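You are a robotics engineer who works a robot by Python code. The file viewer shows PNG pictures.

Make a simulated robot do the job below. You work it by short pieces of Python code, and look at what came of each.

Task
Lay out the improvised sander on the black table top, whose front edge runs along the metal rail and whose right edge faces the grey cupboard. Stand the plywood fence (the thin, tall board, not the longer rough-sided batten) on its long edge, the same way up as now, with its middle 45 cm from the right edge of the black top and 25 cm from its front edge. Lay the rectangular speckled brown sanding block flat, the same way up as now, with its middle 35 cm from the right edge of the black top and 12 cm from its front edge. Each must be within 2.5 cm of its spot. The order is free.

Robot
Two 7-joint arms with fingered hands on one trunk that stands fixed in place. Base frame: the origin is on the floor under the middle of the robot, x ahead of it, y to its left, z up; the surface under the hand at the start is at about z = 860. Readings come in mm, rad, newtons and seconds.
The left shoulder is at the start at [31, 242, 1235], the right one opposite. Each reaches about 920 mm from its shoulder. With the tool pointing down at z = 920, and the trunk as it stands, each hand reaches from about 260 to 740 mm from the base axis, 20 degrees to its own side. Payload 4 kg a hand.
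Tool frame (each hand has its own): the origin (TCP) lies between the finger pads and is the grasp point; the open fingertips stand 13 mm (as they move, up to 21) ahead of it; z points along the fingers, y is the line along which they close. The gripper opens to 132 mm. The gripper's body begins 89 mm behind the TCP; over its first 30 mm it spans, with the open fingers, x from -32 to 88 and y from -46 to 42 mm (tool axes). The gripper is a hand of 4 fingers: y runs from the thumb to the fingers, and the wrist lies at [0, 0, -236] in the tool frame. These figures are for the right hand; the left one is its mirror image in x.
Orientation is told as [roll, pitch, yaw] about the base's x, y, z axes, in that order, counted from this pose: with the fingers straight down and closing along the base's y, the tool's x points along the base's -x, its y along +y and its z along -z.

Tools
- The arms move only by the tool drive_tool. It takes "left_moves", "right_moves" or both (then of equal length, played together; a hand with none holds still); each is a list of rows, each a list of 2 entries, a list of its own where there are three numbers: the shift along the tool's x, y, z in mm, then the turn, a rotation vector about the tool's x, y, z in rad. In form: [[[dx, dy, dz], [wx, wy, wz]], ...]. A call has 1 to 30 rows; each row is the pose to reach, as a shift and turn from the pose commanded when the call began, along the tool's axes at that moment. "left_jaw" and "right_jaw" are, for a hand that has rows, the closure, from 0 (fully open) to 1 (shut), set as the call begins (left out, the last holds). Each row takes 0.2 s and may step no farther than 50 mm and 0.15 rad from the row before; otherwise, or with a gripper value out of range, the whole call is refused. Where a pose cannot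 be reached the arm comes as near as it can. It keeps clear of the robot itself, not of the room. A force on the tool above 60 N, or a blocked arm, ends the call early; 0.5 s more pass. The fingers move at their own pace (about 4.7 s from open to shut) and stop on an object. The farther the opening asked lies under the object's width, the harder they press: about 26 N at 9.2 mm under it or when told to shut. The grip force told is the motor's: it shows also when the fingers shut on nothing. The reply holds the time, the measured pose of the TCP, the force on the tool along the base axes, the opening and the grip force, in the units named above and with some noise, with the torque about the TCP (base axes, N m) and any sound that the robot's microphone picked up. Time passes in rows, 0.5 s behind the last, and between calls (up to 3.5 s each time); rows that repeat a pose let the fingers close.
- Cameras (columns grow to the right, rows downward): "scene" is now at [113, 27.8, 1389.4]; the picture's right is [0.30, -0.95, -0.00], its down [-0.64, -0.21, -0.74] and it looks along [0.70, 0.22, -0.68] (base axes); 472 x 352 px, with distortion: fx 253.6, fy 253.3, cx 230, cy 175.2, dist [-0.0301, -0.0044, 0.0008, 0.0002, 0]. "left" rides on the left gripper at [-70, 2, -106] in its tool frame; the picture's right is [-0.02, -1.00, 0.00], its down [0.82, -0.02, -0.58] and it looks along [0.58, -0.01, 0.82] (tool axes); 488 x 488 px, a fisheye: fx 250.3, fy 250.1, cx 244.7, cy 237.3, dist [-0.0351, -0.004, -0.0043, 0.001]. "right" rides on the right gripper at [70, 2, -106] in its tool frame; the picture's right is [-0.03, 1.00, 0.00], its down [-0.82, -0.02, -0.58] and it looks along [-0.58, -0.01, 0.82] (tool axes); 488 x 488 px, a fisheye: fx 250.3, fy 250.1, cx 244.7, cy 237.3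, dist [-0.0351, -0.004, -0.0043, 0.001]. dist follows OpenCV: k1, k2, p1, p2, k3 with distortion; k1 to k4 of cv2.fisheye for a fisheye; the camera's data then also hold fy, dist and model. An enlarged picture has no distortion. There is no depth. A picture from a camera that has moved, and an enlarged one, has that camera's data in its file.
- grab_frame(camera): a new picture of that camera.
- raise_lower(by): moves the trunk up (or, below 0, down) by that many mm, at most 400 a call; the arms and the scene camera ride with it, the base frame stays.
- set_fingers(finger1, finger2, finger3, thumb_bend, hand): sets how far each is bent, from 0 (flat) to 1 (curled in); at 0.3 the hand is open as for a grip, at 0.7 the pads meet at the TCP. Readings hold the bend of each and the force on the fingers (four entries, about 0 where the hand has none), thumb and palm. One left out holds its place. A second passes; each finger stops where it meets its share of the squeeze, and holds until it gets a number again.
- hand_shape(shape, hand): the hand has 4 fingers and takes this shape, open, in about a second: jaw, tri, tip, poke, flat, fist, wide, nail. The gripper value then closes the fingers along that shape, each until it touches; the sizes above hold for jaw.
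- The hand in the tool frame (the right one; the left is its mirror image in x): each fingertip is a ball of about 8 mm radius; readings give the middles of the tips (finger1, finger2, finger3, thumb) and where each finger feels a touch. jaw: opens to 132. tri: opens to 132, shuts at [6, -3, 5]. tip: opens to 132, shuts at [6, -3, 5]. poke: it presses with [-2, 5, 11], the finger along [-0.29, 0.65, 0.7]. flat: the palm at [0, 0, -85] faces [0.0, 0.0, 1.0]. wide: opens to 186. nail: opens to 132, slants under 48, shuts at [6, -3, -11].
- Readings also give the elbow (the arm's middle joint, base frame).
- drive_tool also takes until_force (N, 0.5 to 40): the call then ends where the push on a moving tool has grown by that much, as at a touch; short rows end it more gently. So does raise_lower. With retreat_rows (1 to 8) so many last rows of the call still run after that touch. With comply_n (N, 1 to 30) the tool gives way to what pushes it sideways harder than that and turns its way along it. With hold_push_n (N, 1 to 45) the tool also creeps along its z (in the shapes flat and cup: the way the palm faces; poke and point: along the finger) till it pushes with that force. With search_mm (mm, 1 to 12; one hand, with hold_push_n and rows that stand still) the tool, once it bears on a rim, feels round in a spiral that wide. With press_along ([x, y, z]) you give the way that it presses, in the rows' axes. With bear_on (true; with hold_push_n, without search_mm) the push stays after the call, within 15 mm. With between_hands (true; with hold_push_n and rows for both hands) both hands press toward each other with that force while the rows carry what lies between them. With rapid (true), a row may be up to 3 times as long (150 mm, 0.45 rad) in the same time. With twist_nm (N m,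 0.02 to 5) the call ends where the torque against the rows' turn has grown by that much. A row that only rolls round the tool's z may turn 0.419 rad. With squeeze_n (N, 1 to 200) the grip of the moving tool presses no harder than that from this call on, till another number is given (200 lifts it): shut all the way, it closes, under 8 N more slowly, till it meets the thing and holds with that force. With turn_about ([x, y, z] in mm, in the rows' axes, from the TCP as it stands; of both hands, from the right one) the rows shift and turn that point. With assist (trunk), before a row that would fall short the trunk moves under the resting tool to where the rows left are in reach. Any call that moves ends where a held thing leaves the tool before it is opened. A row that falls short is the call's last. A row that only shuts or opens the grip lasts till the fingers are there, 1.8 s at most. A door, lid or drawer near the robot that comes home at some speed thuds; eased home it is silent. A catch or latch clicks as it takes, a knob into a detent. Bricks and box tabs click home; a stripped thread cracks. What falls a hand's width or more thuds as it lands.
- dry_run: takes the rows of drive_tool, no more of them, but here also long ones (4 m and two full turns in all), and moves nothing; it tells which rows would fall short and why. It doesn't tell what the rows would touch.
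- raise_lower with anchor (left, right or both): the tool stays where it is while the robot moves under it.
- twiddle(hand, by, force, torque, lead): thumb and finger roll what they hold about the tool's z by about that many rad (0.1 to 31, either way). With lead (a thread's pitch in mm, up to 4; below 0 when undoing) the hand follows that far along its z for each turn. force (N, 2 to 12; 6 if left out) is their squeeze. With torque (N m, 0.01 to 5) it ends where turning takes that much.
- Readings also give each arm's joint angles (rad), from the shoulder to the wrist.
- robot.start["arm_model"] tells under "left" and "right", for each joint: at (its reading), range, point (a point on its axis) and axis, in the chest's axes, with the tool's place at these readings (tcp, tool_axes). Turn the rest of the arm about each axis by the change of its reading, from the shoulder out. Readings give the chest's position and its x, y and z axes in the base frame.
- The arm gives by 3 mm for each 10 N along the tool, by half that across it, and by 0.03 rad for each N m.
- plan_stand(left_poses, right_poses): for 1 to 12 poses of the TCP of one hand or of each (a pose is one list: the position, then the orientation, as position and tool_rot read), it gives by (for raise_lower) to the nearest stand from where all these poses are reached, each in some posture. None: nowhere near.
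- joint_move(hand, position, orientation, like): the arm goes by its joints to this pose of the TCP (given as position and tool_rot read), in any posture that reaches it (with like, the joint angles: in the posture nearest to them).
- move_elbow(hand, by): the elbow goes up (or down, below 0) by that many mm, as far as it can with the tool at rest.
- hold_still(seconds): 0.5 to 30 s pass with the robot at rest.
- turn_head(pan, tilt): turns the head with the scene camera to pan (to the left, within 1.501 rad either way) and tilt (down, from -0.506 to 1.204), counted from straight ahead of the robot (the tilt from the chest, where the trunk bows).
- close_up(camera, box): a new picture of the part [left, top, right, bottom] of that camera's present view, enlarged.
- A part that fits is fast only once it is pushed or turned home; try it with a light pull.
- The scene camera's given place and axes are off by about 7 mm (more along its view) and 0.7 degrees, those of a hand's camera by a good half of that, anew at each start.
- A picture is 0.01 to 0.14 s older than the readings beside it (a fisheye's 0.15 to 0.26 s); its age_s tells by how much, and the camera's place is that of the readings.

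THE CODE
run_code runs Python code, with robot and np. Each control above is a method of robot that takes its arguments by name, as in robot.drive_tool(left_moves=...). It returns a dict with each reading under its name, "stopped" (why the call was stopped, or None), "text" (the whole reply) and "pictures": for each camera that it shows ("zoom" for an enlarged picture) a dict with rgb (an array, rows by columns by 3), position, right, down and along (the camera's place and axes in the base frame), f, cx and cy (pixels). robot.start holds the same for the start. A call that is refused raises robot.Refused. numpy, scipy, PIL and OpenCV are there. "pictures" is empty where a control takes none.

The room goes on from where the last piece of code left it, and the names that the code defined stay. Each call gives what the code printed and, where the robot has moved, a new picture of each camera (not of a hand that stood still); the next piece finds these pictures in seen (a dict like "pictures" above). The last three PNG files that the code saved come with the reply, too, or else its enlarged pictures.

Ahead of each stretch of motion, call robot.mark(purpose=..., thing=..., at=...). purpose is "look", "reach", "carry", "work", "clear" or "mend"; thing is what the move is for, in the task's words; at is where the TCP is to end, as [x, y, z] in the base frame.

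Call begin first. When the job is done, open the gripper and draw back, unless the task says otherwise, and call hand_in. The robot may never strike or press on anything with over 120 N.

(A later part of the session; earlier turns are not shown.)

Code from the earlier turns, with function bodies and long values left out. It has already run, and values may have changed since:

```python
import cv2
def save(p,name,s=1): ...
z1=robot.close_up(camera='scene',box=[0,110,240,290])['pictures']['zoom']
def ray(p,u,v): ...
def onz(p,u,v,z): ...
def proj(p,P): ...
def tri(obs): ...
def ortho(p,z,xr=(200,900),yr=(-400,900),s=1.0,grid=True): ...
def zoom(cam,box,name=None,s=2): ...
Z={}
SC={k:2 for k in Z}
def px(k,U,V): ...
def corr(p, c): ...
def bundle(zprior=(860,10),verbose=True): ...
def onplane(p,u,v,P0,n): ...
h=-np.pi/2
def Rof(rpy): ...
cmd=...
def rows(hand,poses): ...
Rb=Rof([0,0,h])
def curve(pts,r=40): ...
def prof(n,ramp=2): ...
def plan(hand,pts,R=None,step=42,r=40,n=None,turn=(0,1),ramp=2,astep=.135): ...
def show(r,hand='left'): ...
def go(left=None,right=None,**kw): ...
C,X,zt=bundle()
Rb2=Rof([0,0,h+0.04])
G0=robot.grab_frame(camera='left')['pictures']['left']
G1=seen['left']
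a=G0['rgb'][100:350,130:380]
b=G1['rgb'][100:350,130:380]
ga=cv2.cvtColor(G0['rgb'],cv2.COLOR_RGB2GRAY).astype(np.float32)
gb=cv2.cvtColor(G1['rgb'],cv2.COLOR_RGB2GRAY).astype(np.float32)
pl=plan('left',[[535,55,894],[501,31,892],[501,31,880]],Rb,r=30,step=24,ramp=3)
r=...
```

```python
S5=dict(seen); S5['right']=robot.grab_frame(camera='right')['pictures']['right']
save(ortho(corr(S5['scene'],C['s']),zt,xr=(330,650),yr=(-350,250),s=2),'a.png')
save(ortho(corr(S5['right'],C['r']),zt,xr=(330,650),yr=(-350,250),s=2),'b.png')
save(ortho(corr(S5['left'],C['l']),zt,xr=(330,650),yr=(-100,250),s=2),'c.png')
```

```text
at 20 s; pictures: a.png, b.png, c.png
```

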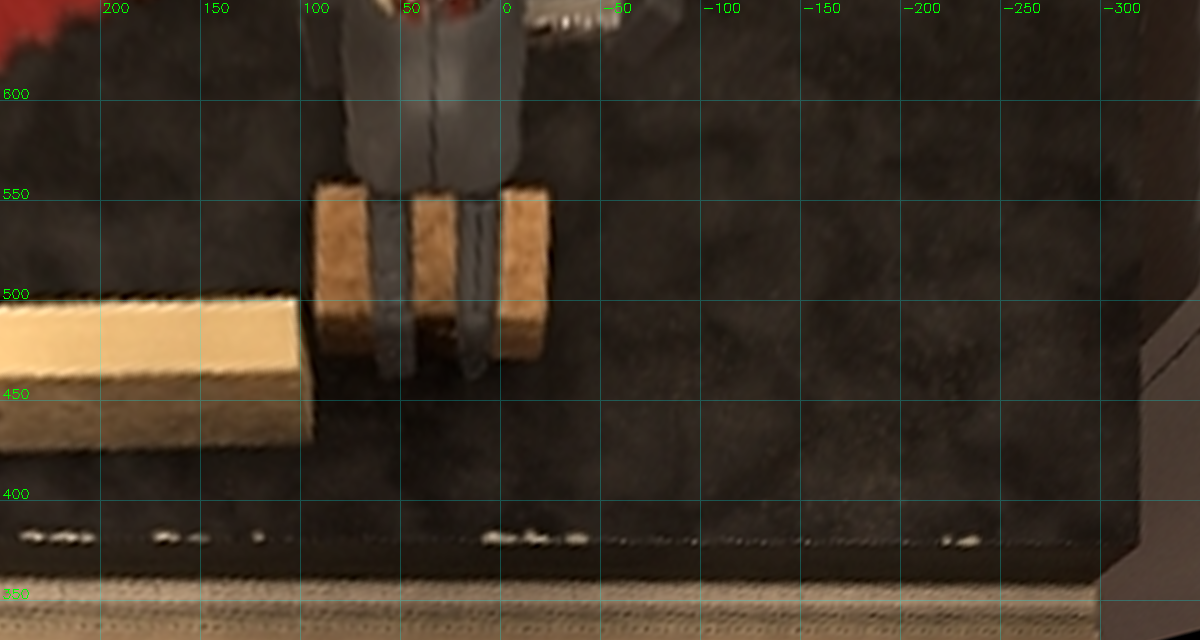

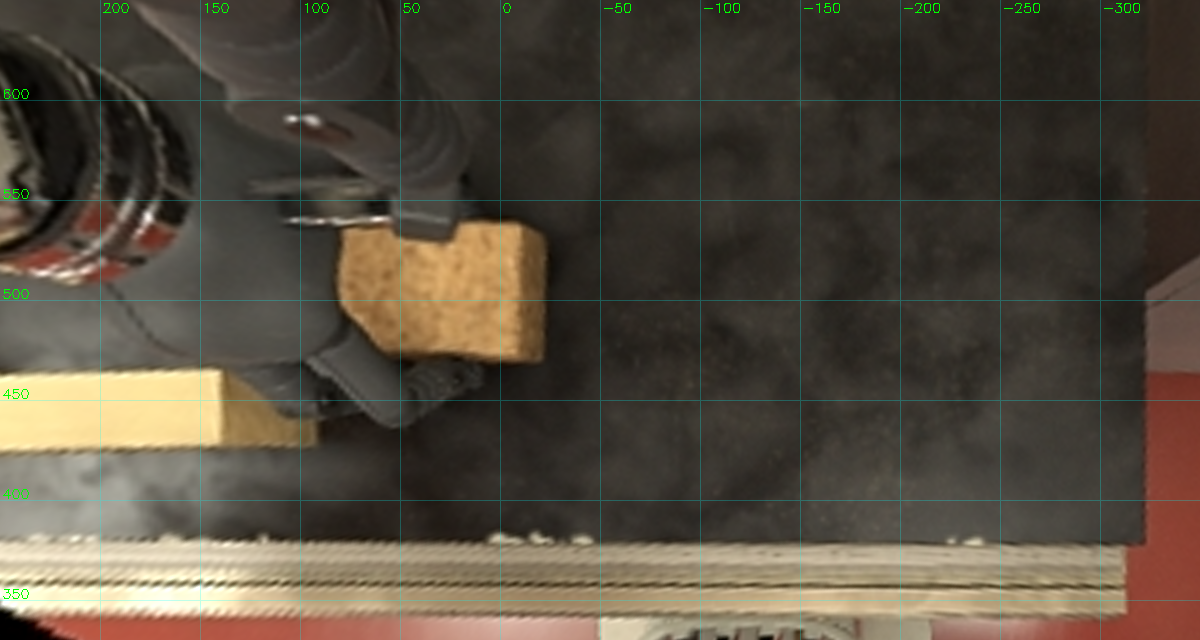

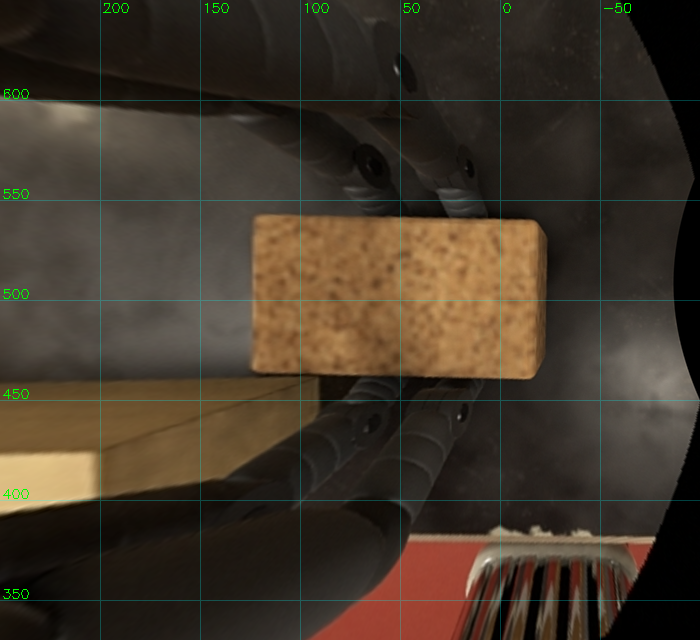

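```python
fd=(X['fLF']+X['fLB']-X['fRF']-X['fRB'])/2; L=np.linalg.norm(fd); fd/=L
fc=(X['fLF']+X['fLB']+X['fRF']+X['fRB'])/4; fa=np.arctan2(fd[0],fd[1]); gp=fc+63*fd; print(fc,fa,gp,L)
Rf=Rof([0,0,h-fa])
robot.mark(purpose='clear',thing='sanding block',at=[501,45,935])
p=cmd['left'][0]
r=go([cmd['left']]*4+plan('left',[[p[0],p[1],915],[p[0],45,935]],Rb,step=25,r=15,ramp=1),left_jaw=0.39); show(r)
if not r['stopped']:
    robot.mark(purpose='reach',thing='plywood fence',at=[float(gp[0]),float(gp[1]),922])
    pl=plan('left',[[500,130,1000],[gp[0],gp[1]-15,1000],[gp[0],gp[1],972]],Rf,step=47,r=50)
    d=robot.dry_run(left_moves=rows('left',pl)); print(len(pl),d['text'])
    if d['text'].startswith('every'):
        r=go(pl,left_jaw=0.64); show(r)
```

```text
[483.32789438 547.70617389 941.24567418] 0.12237959794423871 [491.01857382 610.23495601 941.3153638 ] 456.22450026548887
stopped None t 22.8
  position [499.9, 45.7, 932.8]
  tool_rot [-0.004, 0.003, -1.57]
  force [-0.7, 0.2, -0.3]
  moment [-0.04, 0.02, -0.03]
  grip_width 79.3
  grip_force 0.0
  finger forces [0.1, 0.1, 0.0, 0.0, 0.1, 0.0]
  fingertips [[-18.3, 48.7, 4.2], [17.6, 48.2, 5.7], [18.2, -48.8, 5.6], [-18.4, -48.5, 5.5]]
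  joint angles [1.23, 0.34, -1.243, 1.628, 1.216, -1.773, 1.192]
  elbow [352.5, 333.7, 1119.5]
{"left joints allow a turn about the tool's z of": [4.189, -1.92]}
15 every row is in reach
left fingertips at the last pose, as now bent (base frame): [[535.0, 586.0, 967.0], [539.0, 622.0, 967.0], [444.0, 633.0, 967.0], [440.0, 598.0, 967.0]]
stopped None t 26.3
  position [490.5, 609.5, 973.1]
  tool_rot [0.001, 0.002, -1.692]
  force [0.1, -0.6, 0.0]
  moment [0.03, 0.0, 0.01]
  grip_width 47.0
  grip_force 0.1
  finger forces [0.1, 0.0, 0.0, 0.0, 0.0, 0.0]
  fingertips [[-18.3, 31.4, 4.8], [18.5, 31.9, 4.4], [17.9, -31.3, 5.0], [-17.7, -32.5, 5.7]]
  joint angles [1.29, 1.257, -1.19, 1.251, 1.454, -1.607, -0.147]
  elbow [163.6, 570.7, 1201.9]
{"left joints allow a turn about the tool's z of": [2.793, -3.142]}
at 26 s; pictures: scene, left
```

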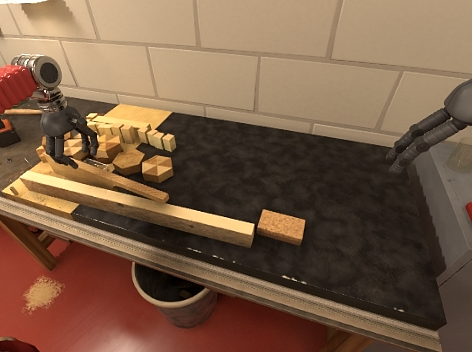

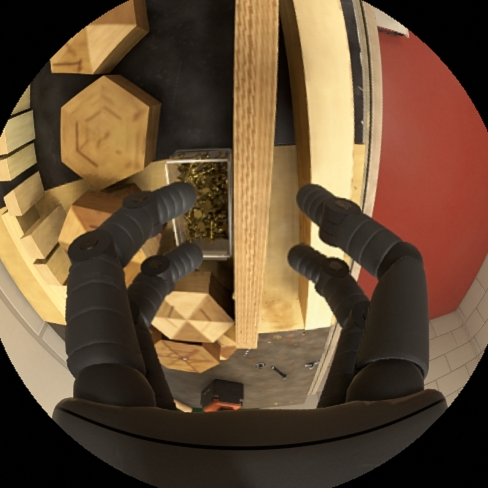

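```python
S6=dict(seen); l6=corr(S6['left'],C['l'])
def mk(z):
    im=ortho(l6,z,xr=(390,610),yr=(480,800),s=3)
    for t in r['left_fingertips']:
        P=np.array(r['left_position'])+Rof(r['left_tool_rot'])@np.array(t)
        cv2.circle(im,(int((800-P[1])*3),int((610-P[0])*3)),24,(255,0,0),1)
    for n in ['fLF','fLB']: cv2.circle(im,(int((800-X[n][1])*3),int((610-X[n][0])*3)),3,(0,0,255),-1)
    return im
save(mk(941),'a.png'); save(mk(914),'b.png'); save(mk(896),'c.png')
```

```text
at 26 s; pictures: a.png, b.png, c.png
```

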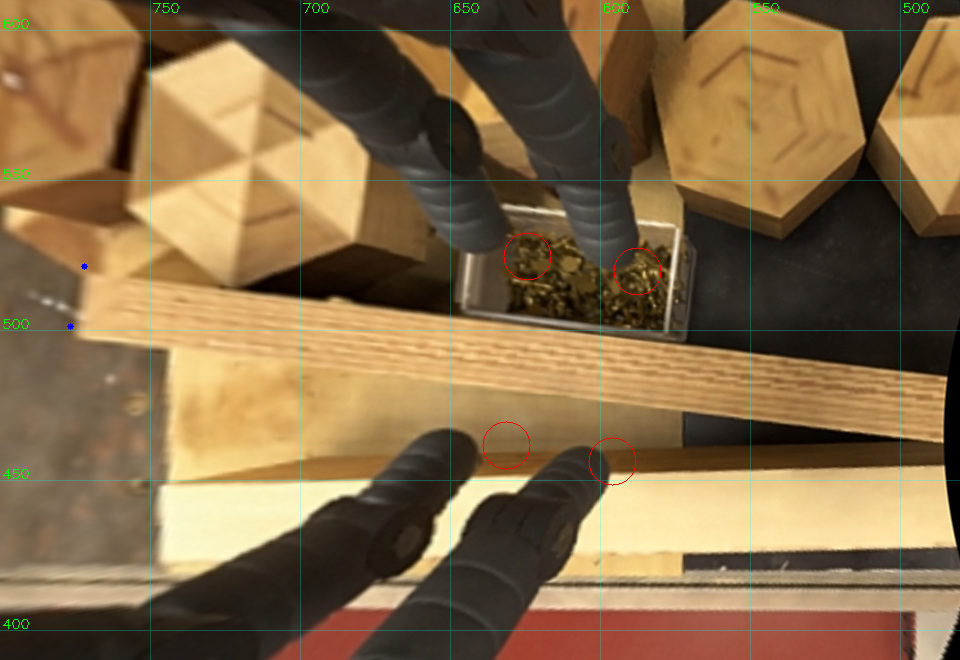

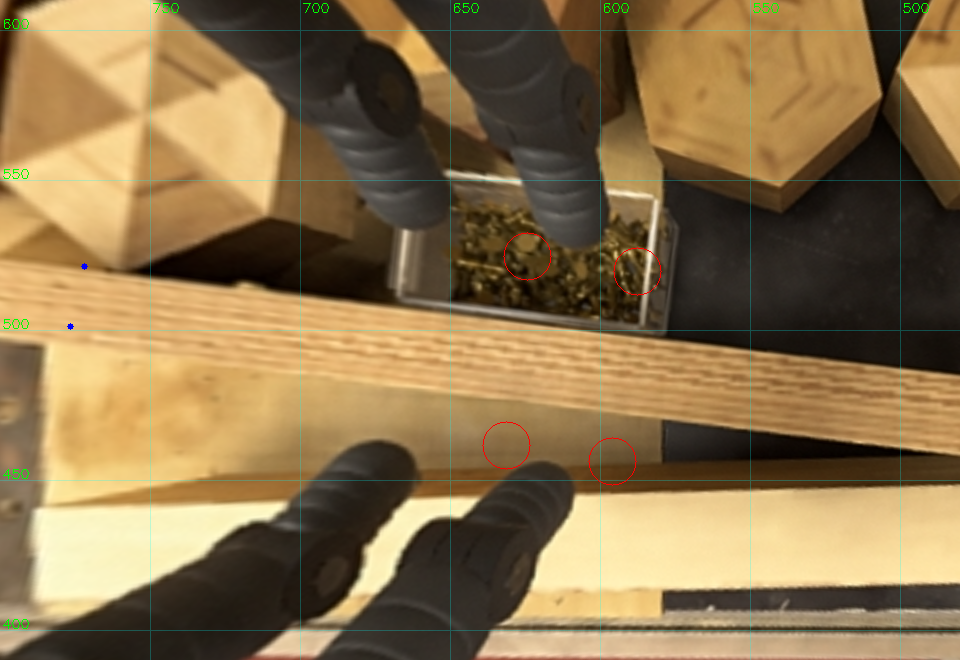

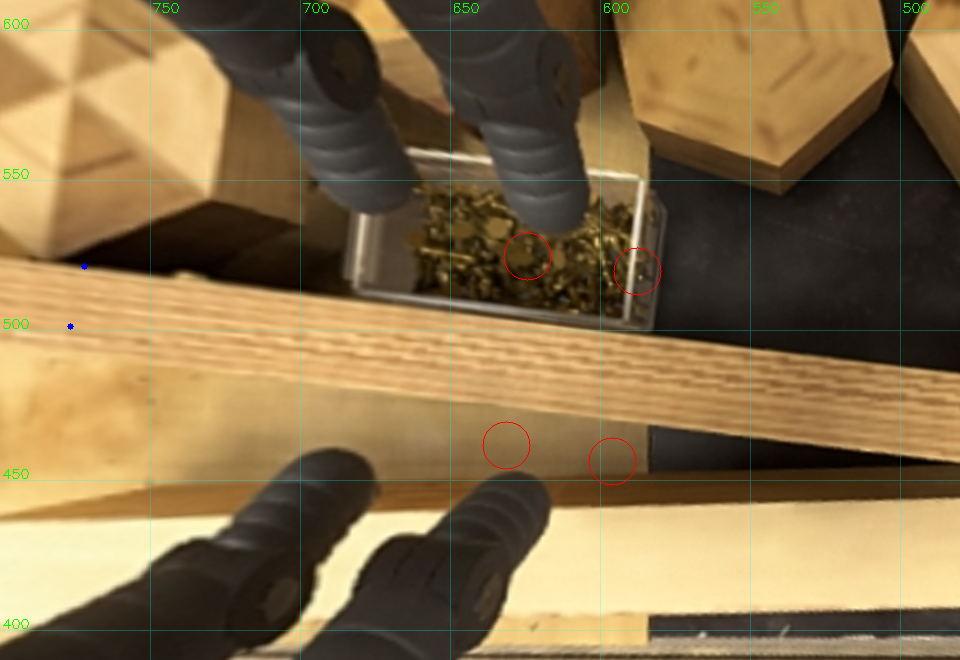

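```python
gx,gy=float(gp[0])-1.2,float(gp[1])
robot.mark(purpose='reach',thing='plywood fence',at=[gx,gy,921])
r=go(plan('left',[[gx,gy,955],[gx,gy,920]],step=18,r=10,ramp=1),left_jaw=0.71); show(r)
if not r['stopped'] and np.linalg.norm(r['left_force'])<3:
    r=go([cmd['left']],left_jaw=1.0,squeeze_n=13); show(r)
    F0=robot.grab_frame(camera='left')['pictures']['left']; zgrip=r['left_position'][2]
    if r['left_grip_force']>8 and 14<r['left_grip_width']<25:
        robot.mark(purpose='carry',thing='plywood fence',at=[630,193,921])
        r=go(plan('left',[[gx-1,gy,938]],step=8,ramp=1)); show(r)
```

```text
stopped None t 27.5
  position [487.8, 609.7, 920.3]
  tool_rot [0.001, 0.002, -1.692]
  force [0.1, -0.1, 0.4]
  moment [-0.01, 0.02, -0.01]
  grip_width 37.7
  grip_force 0.0
  finger forces [0.0, 0.0, 0.0, 0.0, 0.0, 0.1]
  fingertips [[-18.3, 26.5, 4.7], [17.9, 25.7, 4.6], [17.5, -26.1, 5.3], [-18.0, -26.9, 4.8]]
  joint angles [1.192, 1.244, -1.206, 1.23, 1.457, -1.492, -0.154]
  elbow [164.5, 566.3, 1189.9]
{"left joints allow a turn about the tool's z of": [2.793, -3.142]}
stopped None t 29.1
  position [488.3, 610.5, 921.1]
  tool_rot [0.001, 0.002, -1.692]
  force [-1.5, 0.5, 0.7]
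  moment [-0.04, 0.06, -0.01]
  grip_width 17.4
  grip_force 12.8
  finger forces [10.8, 12.0, 11.6, 0.0, 11.9, 0.0]
  fingertips [[-18.3, 15.8, 5.1], [18.6, 16.7, 4.6], [18.3, -15.6, 5.3], [-18.0, -16.5, 4.5]]
  joint angles [1.19, 1.246, -1.206, 1.234, 1.457, -1.491, -0.154]
  elbow [160.7, 566.8, 1187.5]
{'left_mean force': [-0.44, 0.08, 0.22], 'left_touch': [[-18.0, 11.1, 4.5], [17.8, 11.0, 5.4], [17.5, -11.6, 5.1], [-18.0, -11.1, 4.9]], 'right_mean force': [0.0, -0.1, 0.18], "left joints allow a turn about the tool's z of": [2.793, -3.142]}
stopped None t 30.2
  position [487.3, 610.2, 938.1]
  tool_rot [0.001, 0.002, -1.692]
  force [0.7, -0.4, -4.0]
  moment [0.0, -0.01, -0.01]
  grip_width 17.4
  grip_force 13.0
  finger forces [11.2, 12.1, 11.8, 0.0, 11.5, 0.0]
  fingertips [[-18.3, 15.8, 5.1], [18.6, 16.7, 4.6], [18.3, -15.6, 5.3], [-18.0, -16.5, 4.5]]
  joint angles [1.215, 1.258, -1.189, 1.253, 1.456, -1.532, -0.147]
  elbow [162.2, 571.6, 1191.7]
{'left_touch': [[-17.8, 10.9, 5.0], [17.6, 11.6, 4.8], [18.0, -11.5, 5.2], [-18.5, -11.5, 5.1]], "left joints allow a turn about the tool's z of": [2.793, -3.142]}
at 30 s; pictures: scene, left
```

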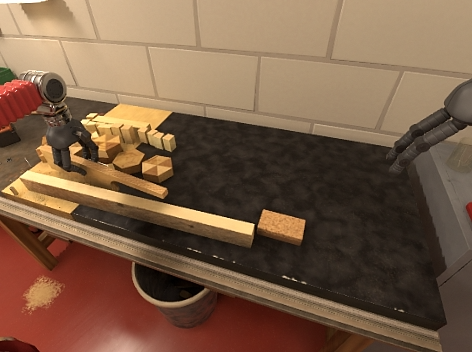

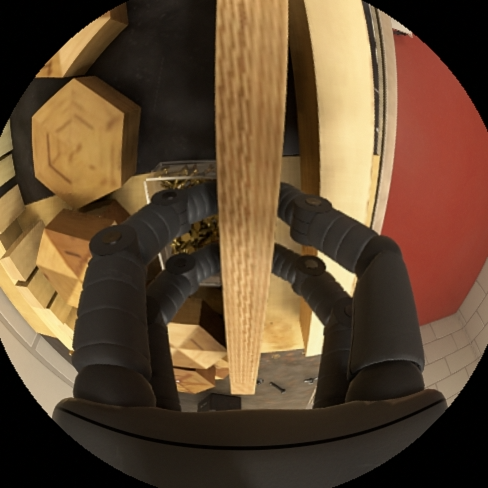

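```python
F1=seen['left']
ga=cv2.cvtColor(F0['rgb'],cv2.COLOR_RGB2GRAY).astype(np.float32); gb=cv2.cvtColor(F1['rgb'],cv2.COLOR_RGB2GRAY).astype(np.float32)
for sl in [(slice(20,120),slice(222,278)),(slice(180,280),slice(224,268))]: print(cv2.phaseCorrelate(ga[sl].copy(),gb[sl].copy(),cv2.createHanningWindow(ga[sl].shape[::-1],cv2.CV_32F)))
obs={'batten':[(428,93),(461,94),(441,791),(410,791)],'box':[(502,590),(551,583),(564,680),(513,684)],
'hex1':[X[n][:2] for n in ['hFR','hFL','hL','hBL','hBR','hR']],'hex2':[(558,545),(585,500),(640,505),(640,590),(575,592)],'stack':[(521,750),(537,705),(590,705),(600,800),(550,797)],'block':[(470,-22),(532,-22),(532,86),(470,86)]}
def clear(p,R):
    pts=[(p+R@np.array([a,b,0]))[:2] for a in np.linspace(-110,166,70) for b in(-11,11)]
    return {k:round(min(-cv2.pointPolygonTest(np.array(v,np.float32),(float(q[0]),float(q[1])),True) for q in pts)) for k,v in obs.items()}
plf=plan('left',[[480,570,950],[484,420,950],[530,200,950],[630,193,948],[630,193,926]],Rb,r=60,step=28,ramp=3,turn=(0,.2))
print(clear(*cmd['left']))
for p,R in plf: print(p.round(0),clear(p,R))
print(robot.dry_run(left_moves=rows('left',plf))['text'])
```

```text
((0.06810664815862211, -0.22244446743937374), 1.120090929031372)
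((0.9679416832034526, -0.30741728870117413), 1.0662956398328145)
{'batten': 15, 'box': 4, 'hex1': 80, 'hex2': 66, 'stack': 4, 'block': 414}
[487. 604. 940.] {'batten': 14, 'box': 5, 'hex1': 78, 'hex2': 66, 'stack': 6, 'block': 407}
[485. 591. 944.] {'batten': 13, 'box': 6, 'hex1': 76, 'hex2': 67, 'stack': 10, 'block': 395}
[482. 571. 947.] {'batten': 13, 'box': 8, 'hex1': 74, 'hex2': 67, 'stack': 19, 'block': 375}
[481. 544. 949.] {'batten': 14, 'box': 8, 'hex1': 71, 'hex2': 66, 'stack': 34, 'block': 348}
[481. 517. 950.] {'batten': 17, 'box': 9, 'hex1': 68, 'hex2': 65, 'stack': 48, 'block': 321}
[482. 490. 950.] {'batten': 18, 'box': 9, 'hex1': 67, 'hex2': 65, 'stack': 66, 'block': 294}
[483. 462. 950.] {'batten': 19, 'box': 8, 'hex1': 66, 'hex2': 64, 'stack': 88, 'block': 266}
[485. 435. 950.] {'batten': 20, 'box': 6, 'hex1': 64, 'hex2': 62, 'stack': 111, 'block': 239}
[488. 408. 950.] {'batten': 22, 'box': 16, 'hex1': 61, 'hex2': 59, 'stack': 136, 'block': 212}
[492. 381. 950.] {'batten': 25, 'box': 42, 'hex1': 56, 'hex2': 55, 'stack': 161, 'block': 185}
[498. 355. 950.] {'batten': 30, 'box': 68, 'hex1': 51, 'hex2': 55, 'stack': 186, 'block': 159}
[503. 328. 950.] {'batten': 35, 'box': 93, 'hex1': 46, 'hex2': 64, 'stack': 212, 'block': 132}
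[509. 301. 950.] {'batten': 40, 'box': 119, 'hex1': 40, 'hex2': 73, 'stack': 238, 'block': 105}
[514. 275. 950.] {'batten': 44, 'box': 144, 'hex1': 36, 'hex2': 84, 'stack': 265, 'block': 79}
[520. 248. 950.] {'batten': 50, 'box': 170, 'hex1': 31, 'hex2': 101, 'stack': 291, 'block': 52}
[532. 223. 950.] {'batten': 60, 'box': 194, 'hex1': 34, 'hex2': 118, 'stack': 316, 'block': 27}
[551. 205. 950.] {'batten': 79, 'box': 212, 'hex1': 41, 'hex2': 131, 'stack': 334, 'block': 12}
[577. 197. 949.] {'batten': 105, 'box': 221, 'hex1': 37, 'hex2': 137, 'stack': 342, 'block': 34}
[604. 195. 948.] {'batten': 132, 'box': 226, 'hex1': 33, 'hex2': 139, 'stack': 344, 'block': 61}
[624. 193. 943.] {'batten': 152, 'box': 232, 'hex1': 34, 'hex2': 143, 'stack': 346, 'block': 81}
[630. 193. 933.] {'batten': 158, 'box': 234, 'hex1': 35, 'hex2': 143, 'stack': 347, 'block': 87}
[630. 193. 926.] {'batten': 158, 'box': 234, 'hex1': 35, 'hex2': 143, 'stack': 347, 'block': 87}
every row is in reach
left fingertips at the last pose, as now bent (base frame): [[645.0, 175.0, 920.0], [645.0, 211.0, 920.0], [613.0, 211.0, 920.0], [613.0, 175.0, 920.0]]
at 30 s; pictures: scene
```

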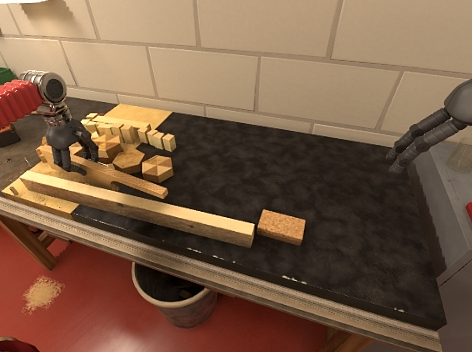

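```python
robot.mark(purpose='carry',thing='plywood fence',at=[630,193,921])
plf=plan('left',[[480,570,962],[483,420,962],[530,208,960],[631,193,950],[631,193,927]],Rb,r=60,step=28,ramp=3,turn=(0,.2))
r=go(plf); show(r)
if not r['stopped'] and r['left_grip_width']>14:
    r=go([(np.array([631,193,z]),Rb) for z in (924,922,920.5,919,917.5,916)],until_force=4); show(r)
```

```text
stopped None t 35.1
  position [630.7, 192.3, 926.5]
  tool_rot [0.0, 0.004, -1.571]
  force [-0.4, 0.1, -3.5]
  moment [0.0, 0.0, 0.04]
  grip_width 17.4
  grip_force 13.2
  finger forces [11.0, 11.7, 11.0, 0.0, 11.8, 0.0]
  fingertips [[-18.3, 15.8, 5.1], [18.6, 16.7, 4.6], [18.3, -15.6, 5.3], [-18.0, -16.5, 4.5]]
  joint angles [1.346, 0.447, -1.285, 1.148, 1.279, -1.621, 0.66]
  elbow [356.1, 366.8, 1157.8]
{'left_touch': [[-18.0, 10.8, 5.1], [18.8, 11.5, 5.5], [17.8, -10.8, 5.4], [-18.2, -11.4, 4.8]], "left joints allow a turn about the tool's z of": [3.665, -2.443]}
stopped stopped in row 6 (left hand): the force on the tool changed by as much as was asked; the commanded pose now lies on the row's line, as far along as the tool got t 37.0
  position [629.5, 192.4, 920.1]
  tool_rot [0.0, 0.004, -1.571]
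  force [-0.4, 0.1, -2.8]
  moment [-0.01, 0.01, 0.03]
  grip_width 17.4
  grip_force 12.7
  finger forces [11.5, 12.0, 11.4, 0.1, 12.2, 0.1]
  fingertips [[-19.0, 16.5, 3.6], [18.6, 16.7, 4.6], [18.3, -15.6, 5.3], [-18.0, -16.5, 4.5]]
  joint angles [1.335, 0.443, -1.285, 1.143, 1.272, -1.611, 0.656]
  elbow [353.5, 370.0, 1150.9]
{'left_touch': [[-18.0, 10.5, 4.0], [17.4, 11.1, 4.8], [18.0, -10.7, 5.3], [-18.2, -11.4, 5.4]], "left joints allow a turn about the tool's z of": [3.665, -2.443], 'stopped in row 6 (left hand)': "the force on the tool changed by as much as was asked; the commanded pose now lies on the row's line, as far along as the tool got"}
at 37 s; pictures: scene, left
```

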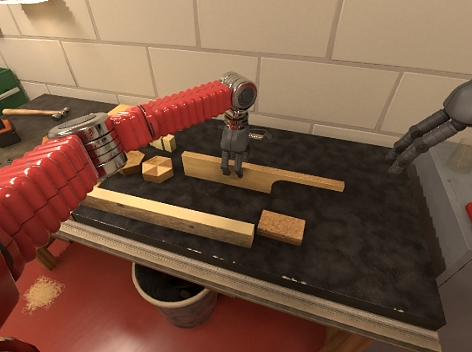

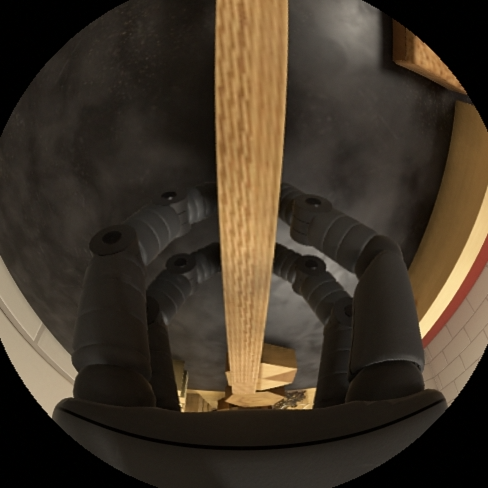

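```python
Z['s7']=zoom('scene',[170,110,360,250],'a.png',2.5); SC['s7']=2.5
s7=corr(Z['s7'],C['s'])
save(ortho(s7,941,xr=(520,720),yr=(-150,420),s=2),'b.png'); save(ortho(s7,zt,xr=(520,720),yr=(-150,420),s=2),'c.png')
```

```text
at 37 s; pictures: a.png, b.png, c.png
```

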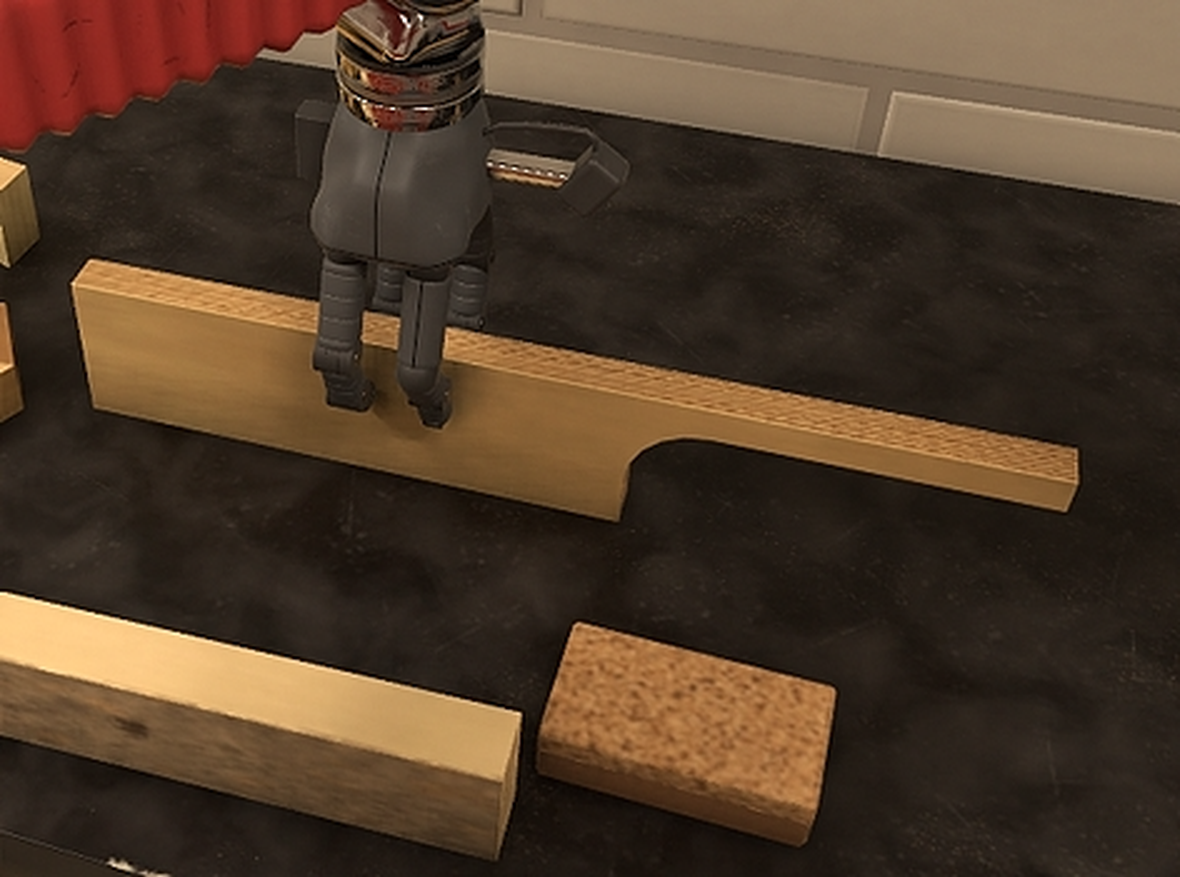

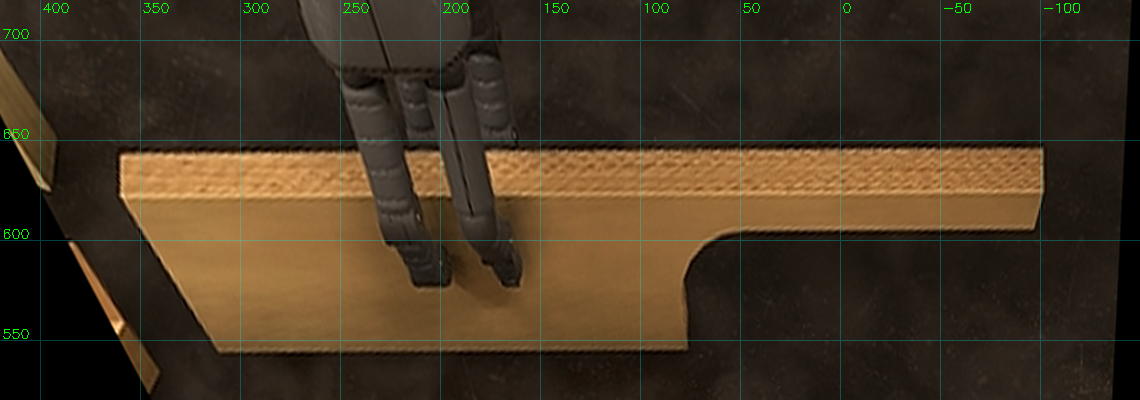

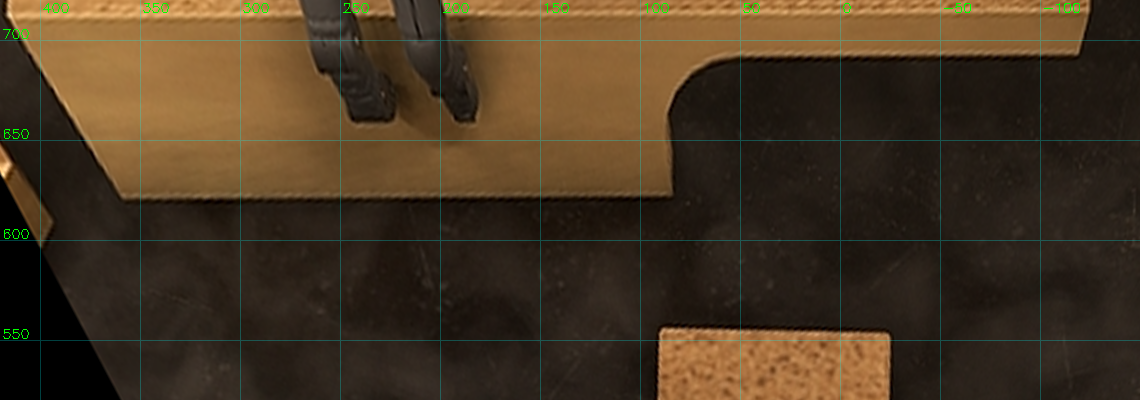

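```python
robot.mark(purpose='clear',thing='plywood fence',at=[540,300,1060])
p=cmd['left'][0]
pl=[cmd['left']]*5+plan('left',[[p[0],p[1],1010],[540,300,1060]],step=32,r=35)
d=robot.dry_run(left_moves=rows('left',pl)); print(d['text'])
if d['text'].startswith('every'):
    r=go(pl,left_jaw=0.0); show(r)
```

```text
every row is in reach
left fingertips at the last pose, as now bent (base frame): [[556.0, 282.0, 1054.0], [556.0, 318.0, 1053.0], [524.0, 318.0, 1053.0], [524.0, 282.0, 1053.0]]
stopped None t 43.0
  position [539.8, 299.7, 1058.2]
  tool_rot [0.002, 0.004, -1.571]
  force [1.4, -0.4, -0.2]
  moment [-0.04, 0.03, 0.02]
  grip_width 132.0
  grip_force 0.2
  finger forces [0.0, 0.1, 0.0, 0.0, 0.0, 0.1]
  fingertips [[-18.0, 74.1, 4.5], [18.9, 73.6, 4.5], [17.9, -74.5, 5.0], [-19.5, -73.7, 6.3]]
  joint angles [1.487, 0.855, -1.22, 1.621, 1.494, -1.829, 0.74]
  elbow [286.3, 489.6, 1216.0]
{"left joints allow a turn about the tool's z of": [3.665, -2.269]}
at 43 s; pictures: scene, left
```

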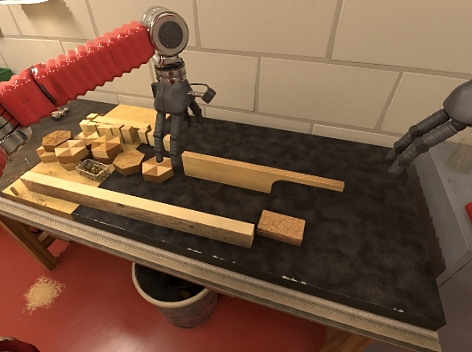

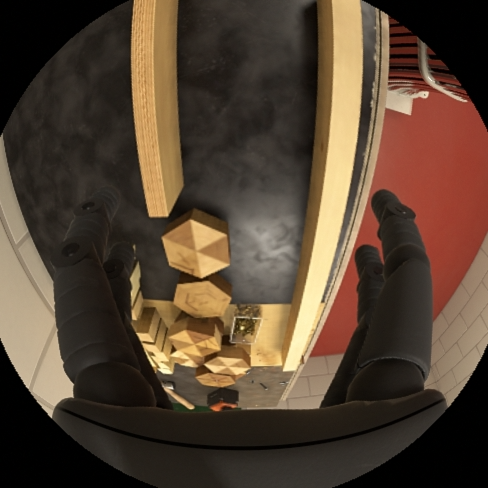

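```python
S8=dict(seen); sc=corr(S8['scene'],C['s'])
im=ortho(sc,zt,xr=(330,760),yr=(-350,420),s=1.6)
for x,y in[(630,130),(500,30)]: cv2.circle(im,(int((420-y)*1.6),int((760-x)*1.6)),40,(255,0,0),1)
save(im,'a.png')
z8=zoom('scene',[0,110,240,290]); save(np.hstack([z1['rgb'],z8['rgb']]),'b.png',1.6)
z9=zoom('scene',[170,110,360,250]); save(ortho(corr(z9,C['s']),941,xr=(520,720),yr=(-150,420),s=2),'c.png')
```

```text
at 43 s; pictures: a.png, b.png, c.png
```

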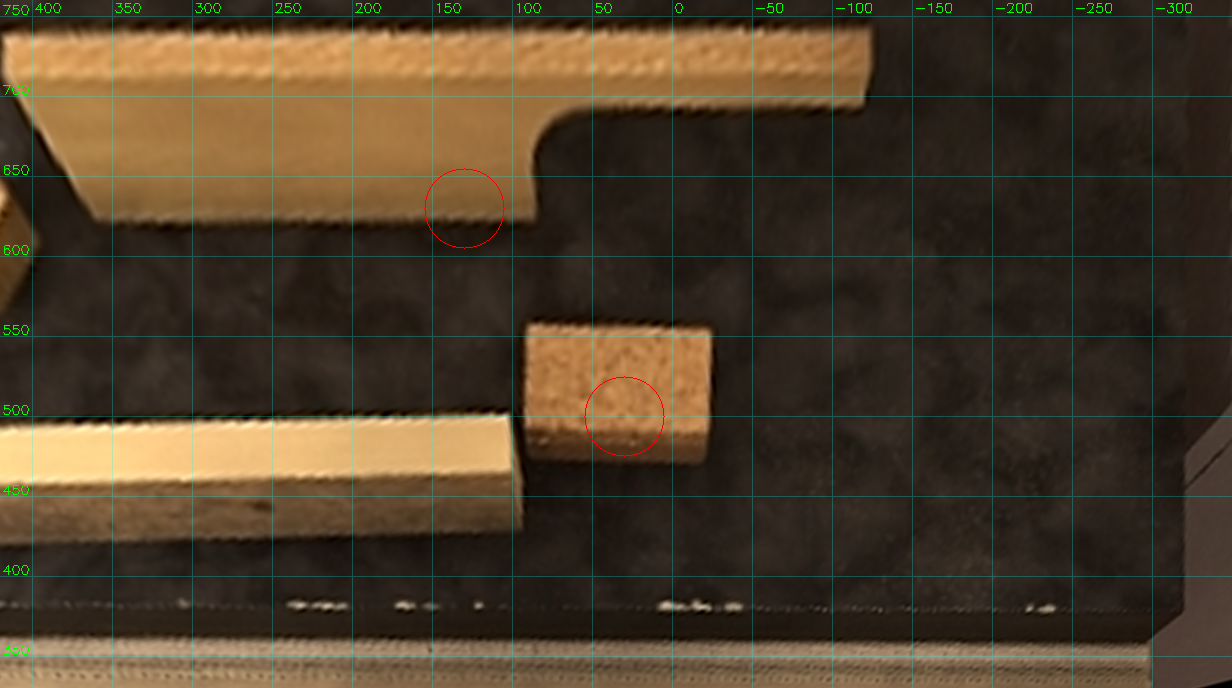

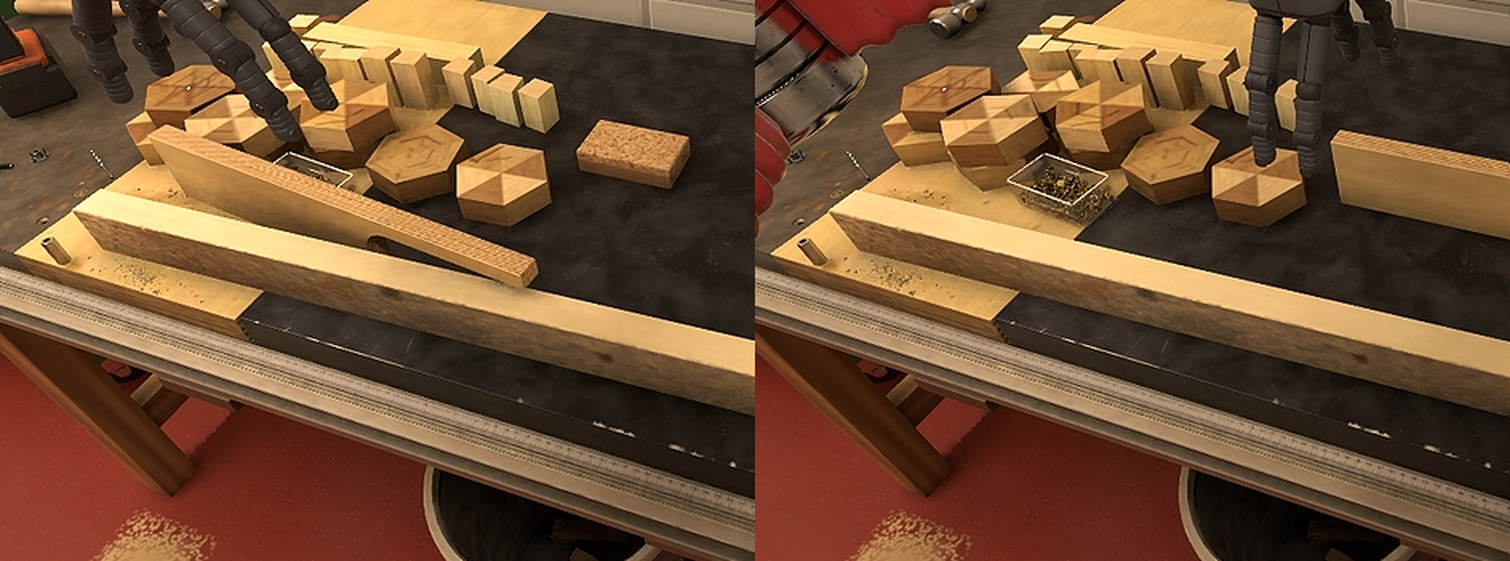

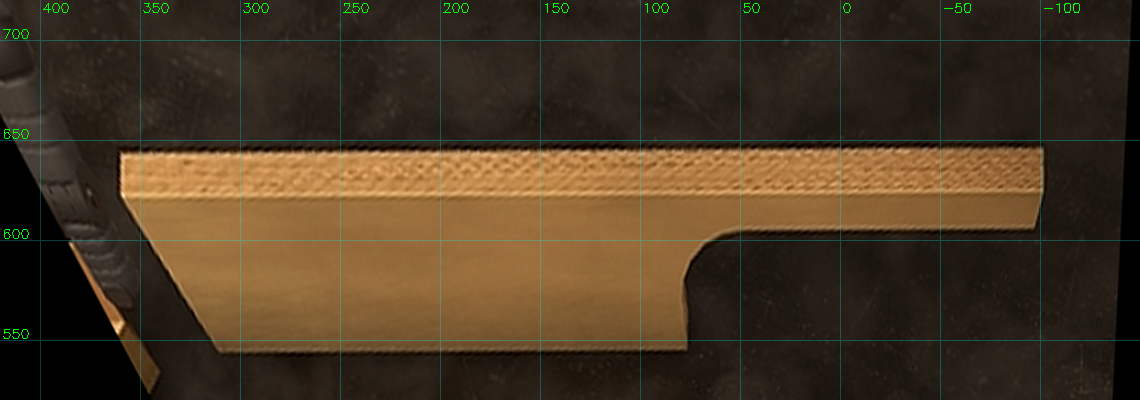

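Request:
hand_in()

```text
Handed in.
```

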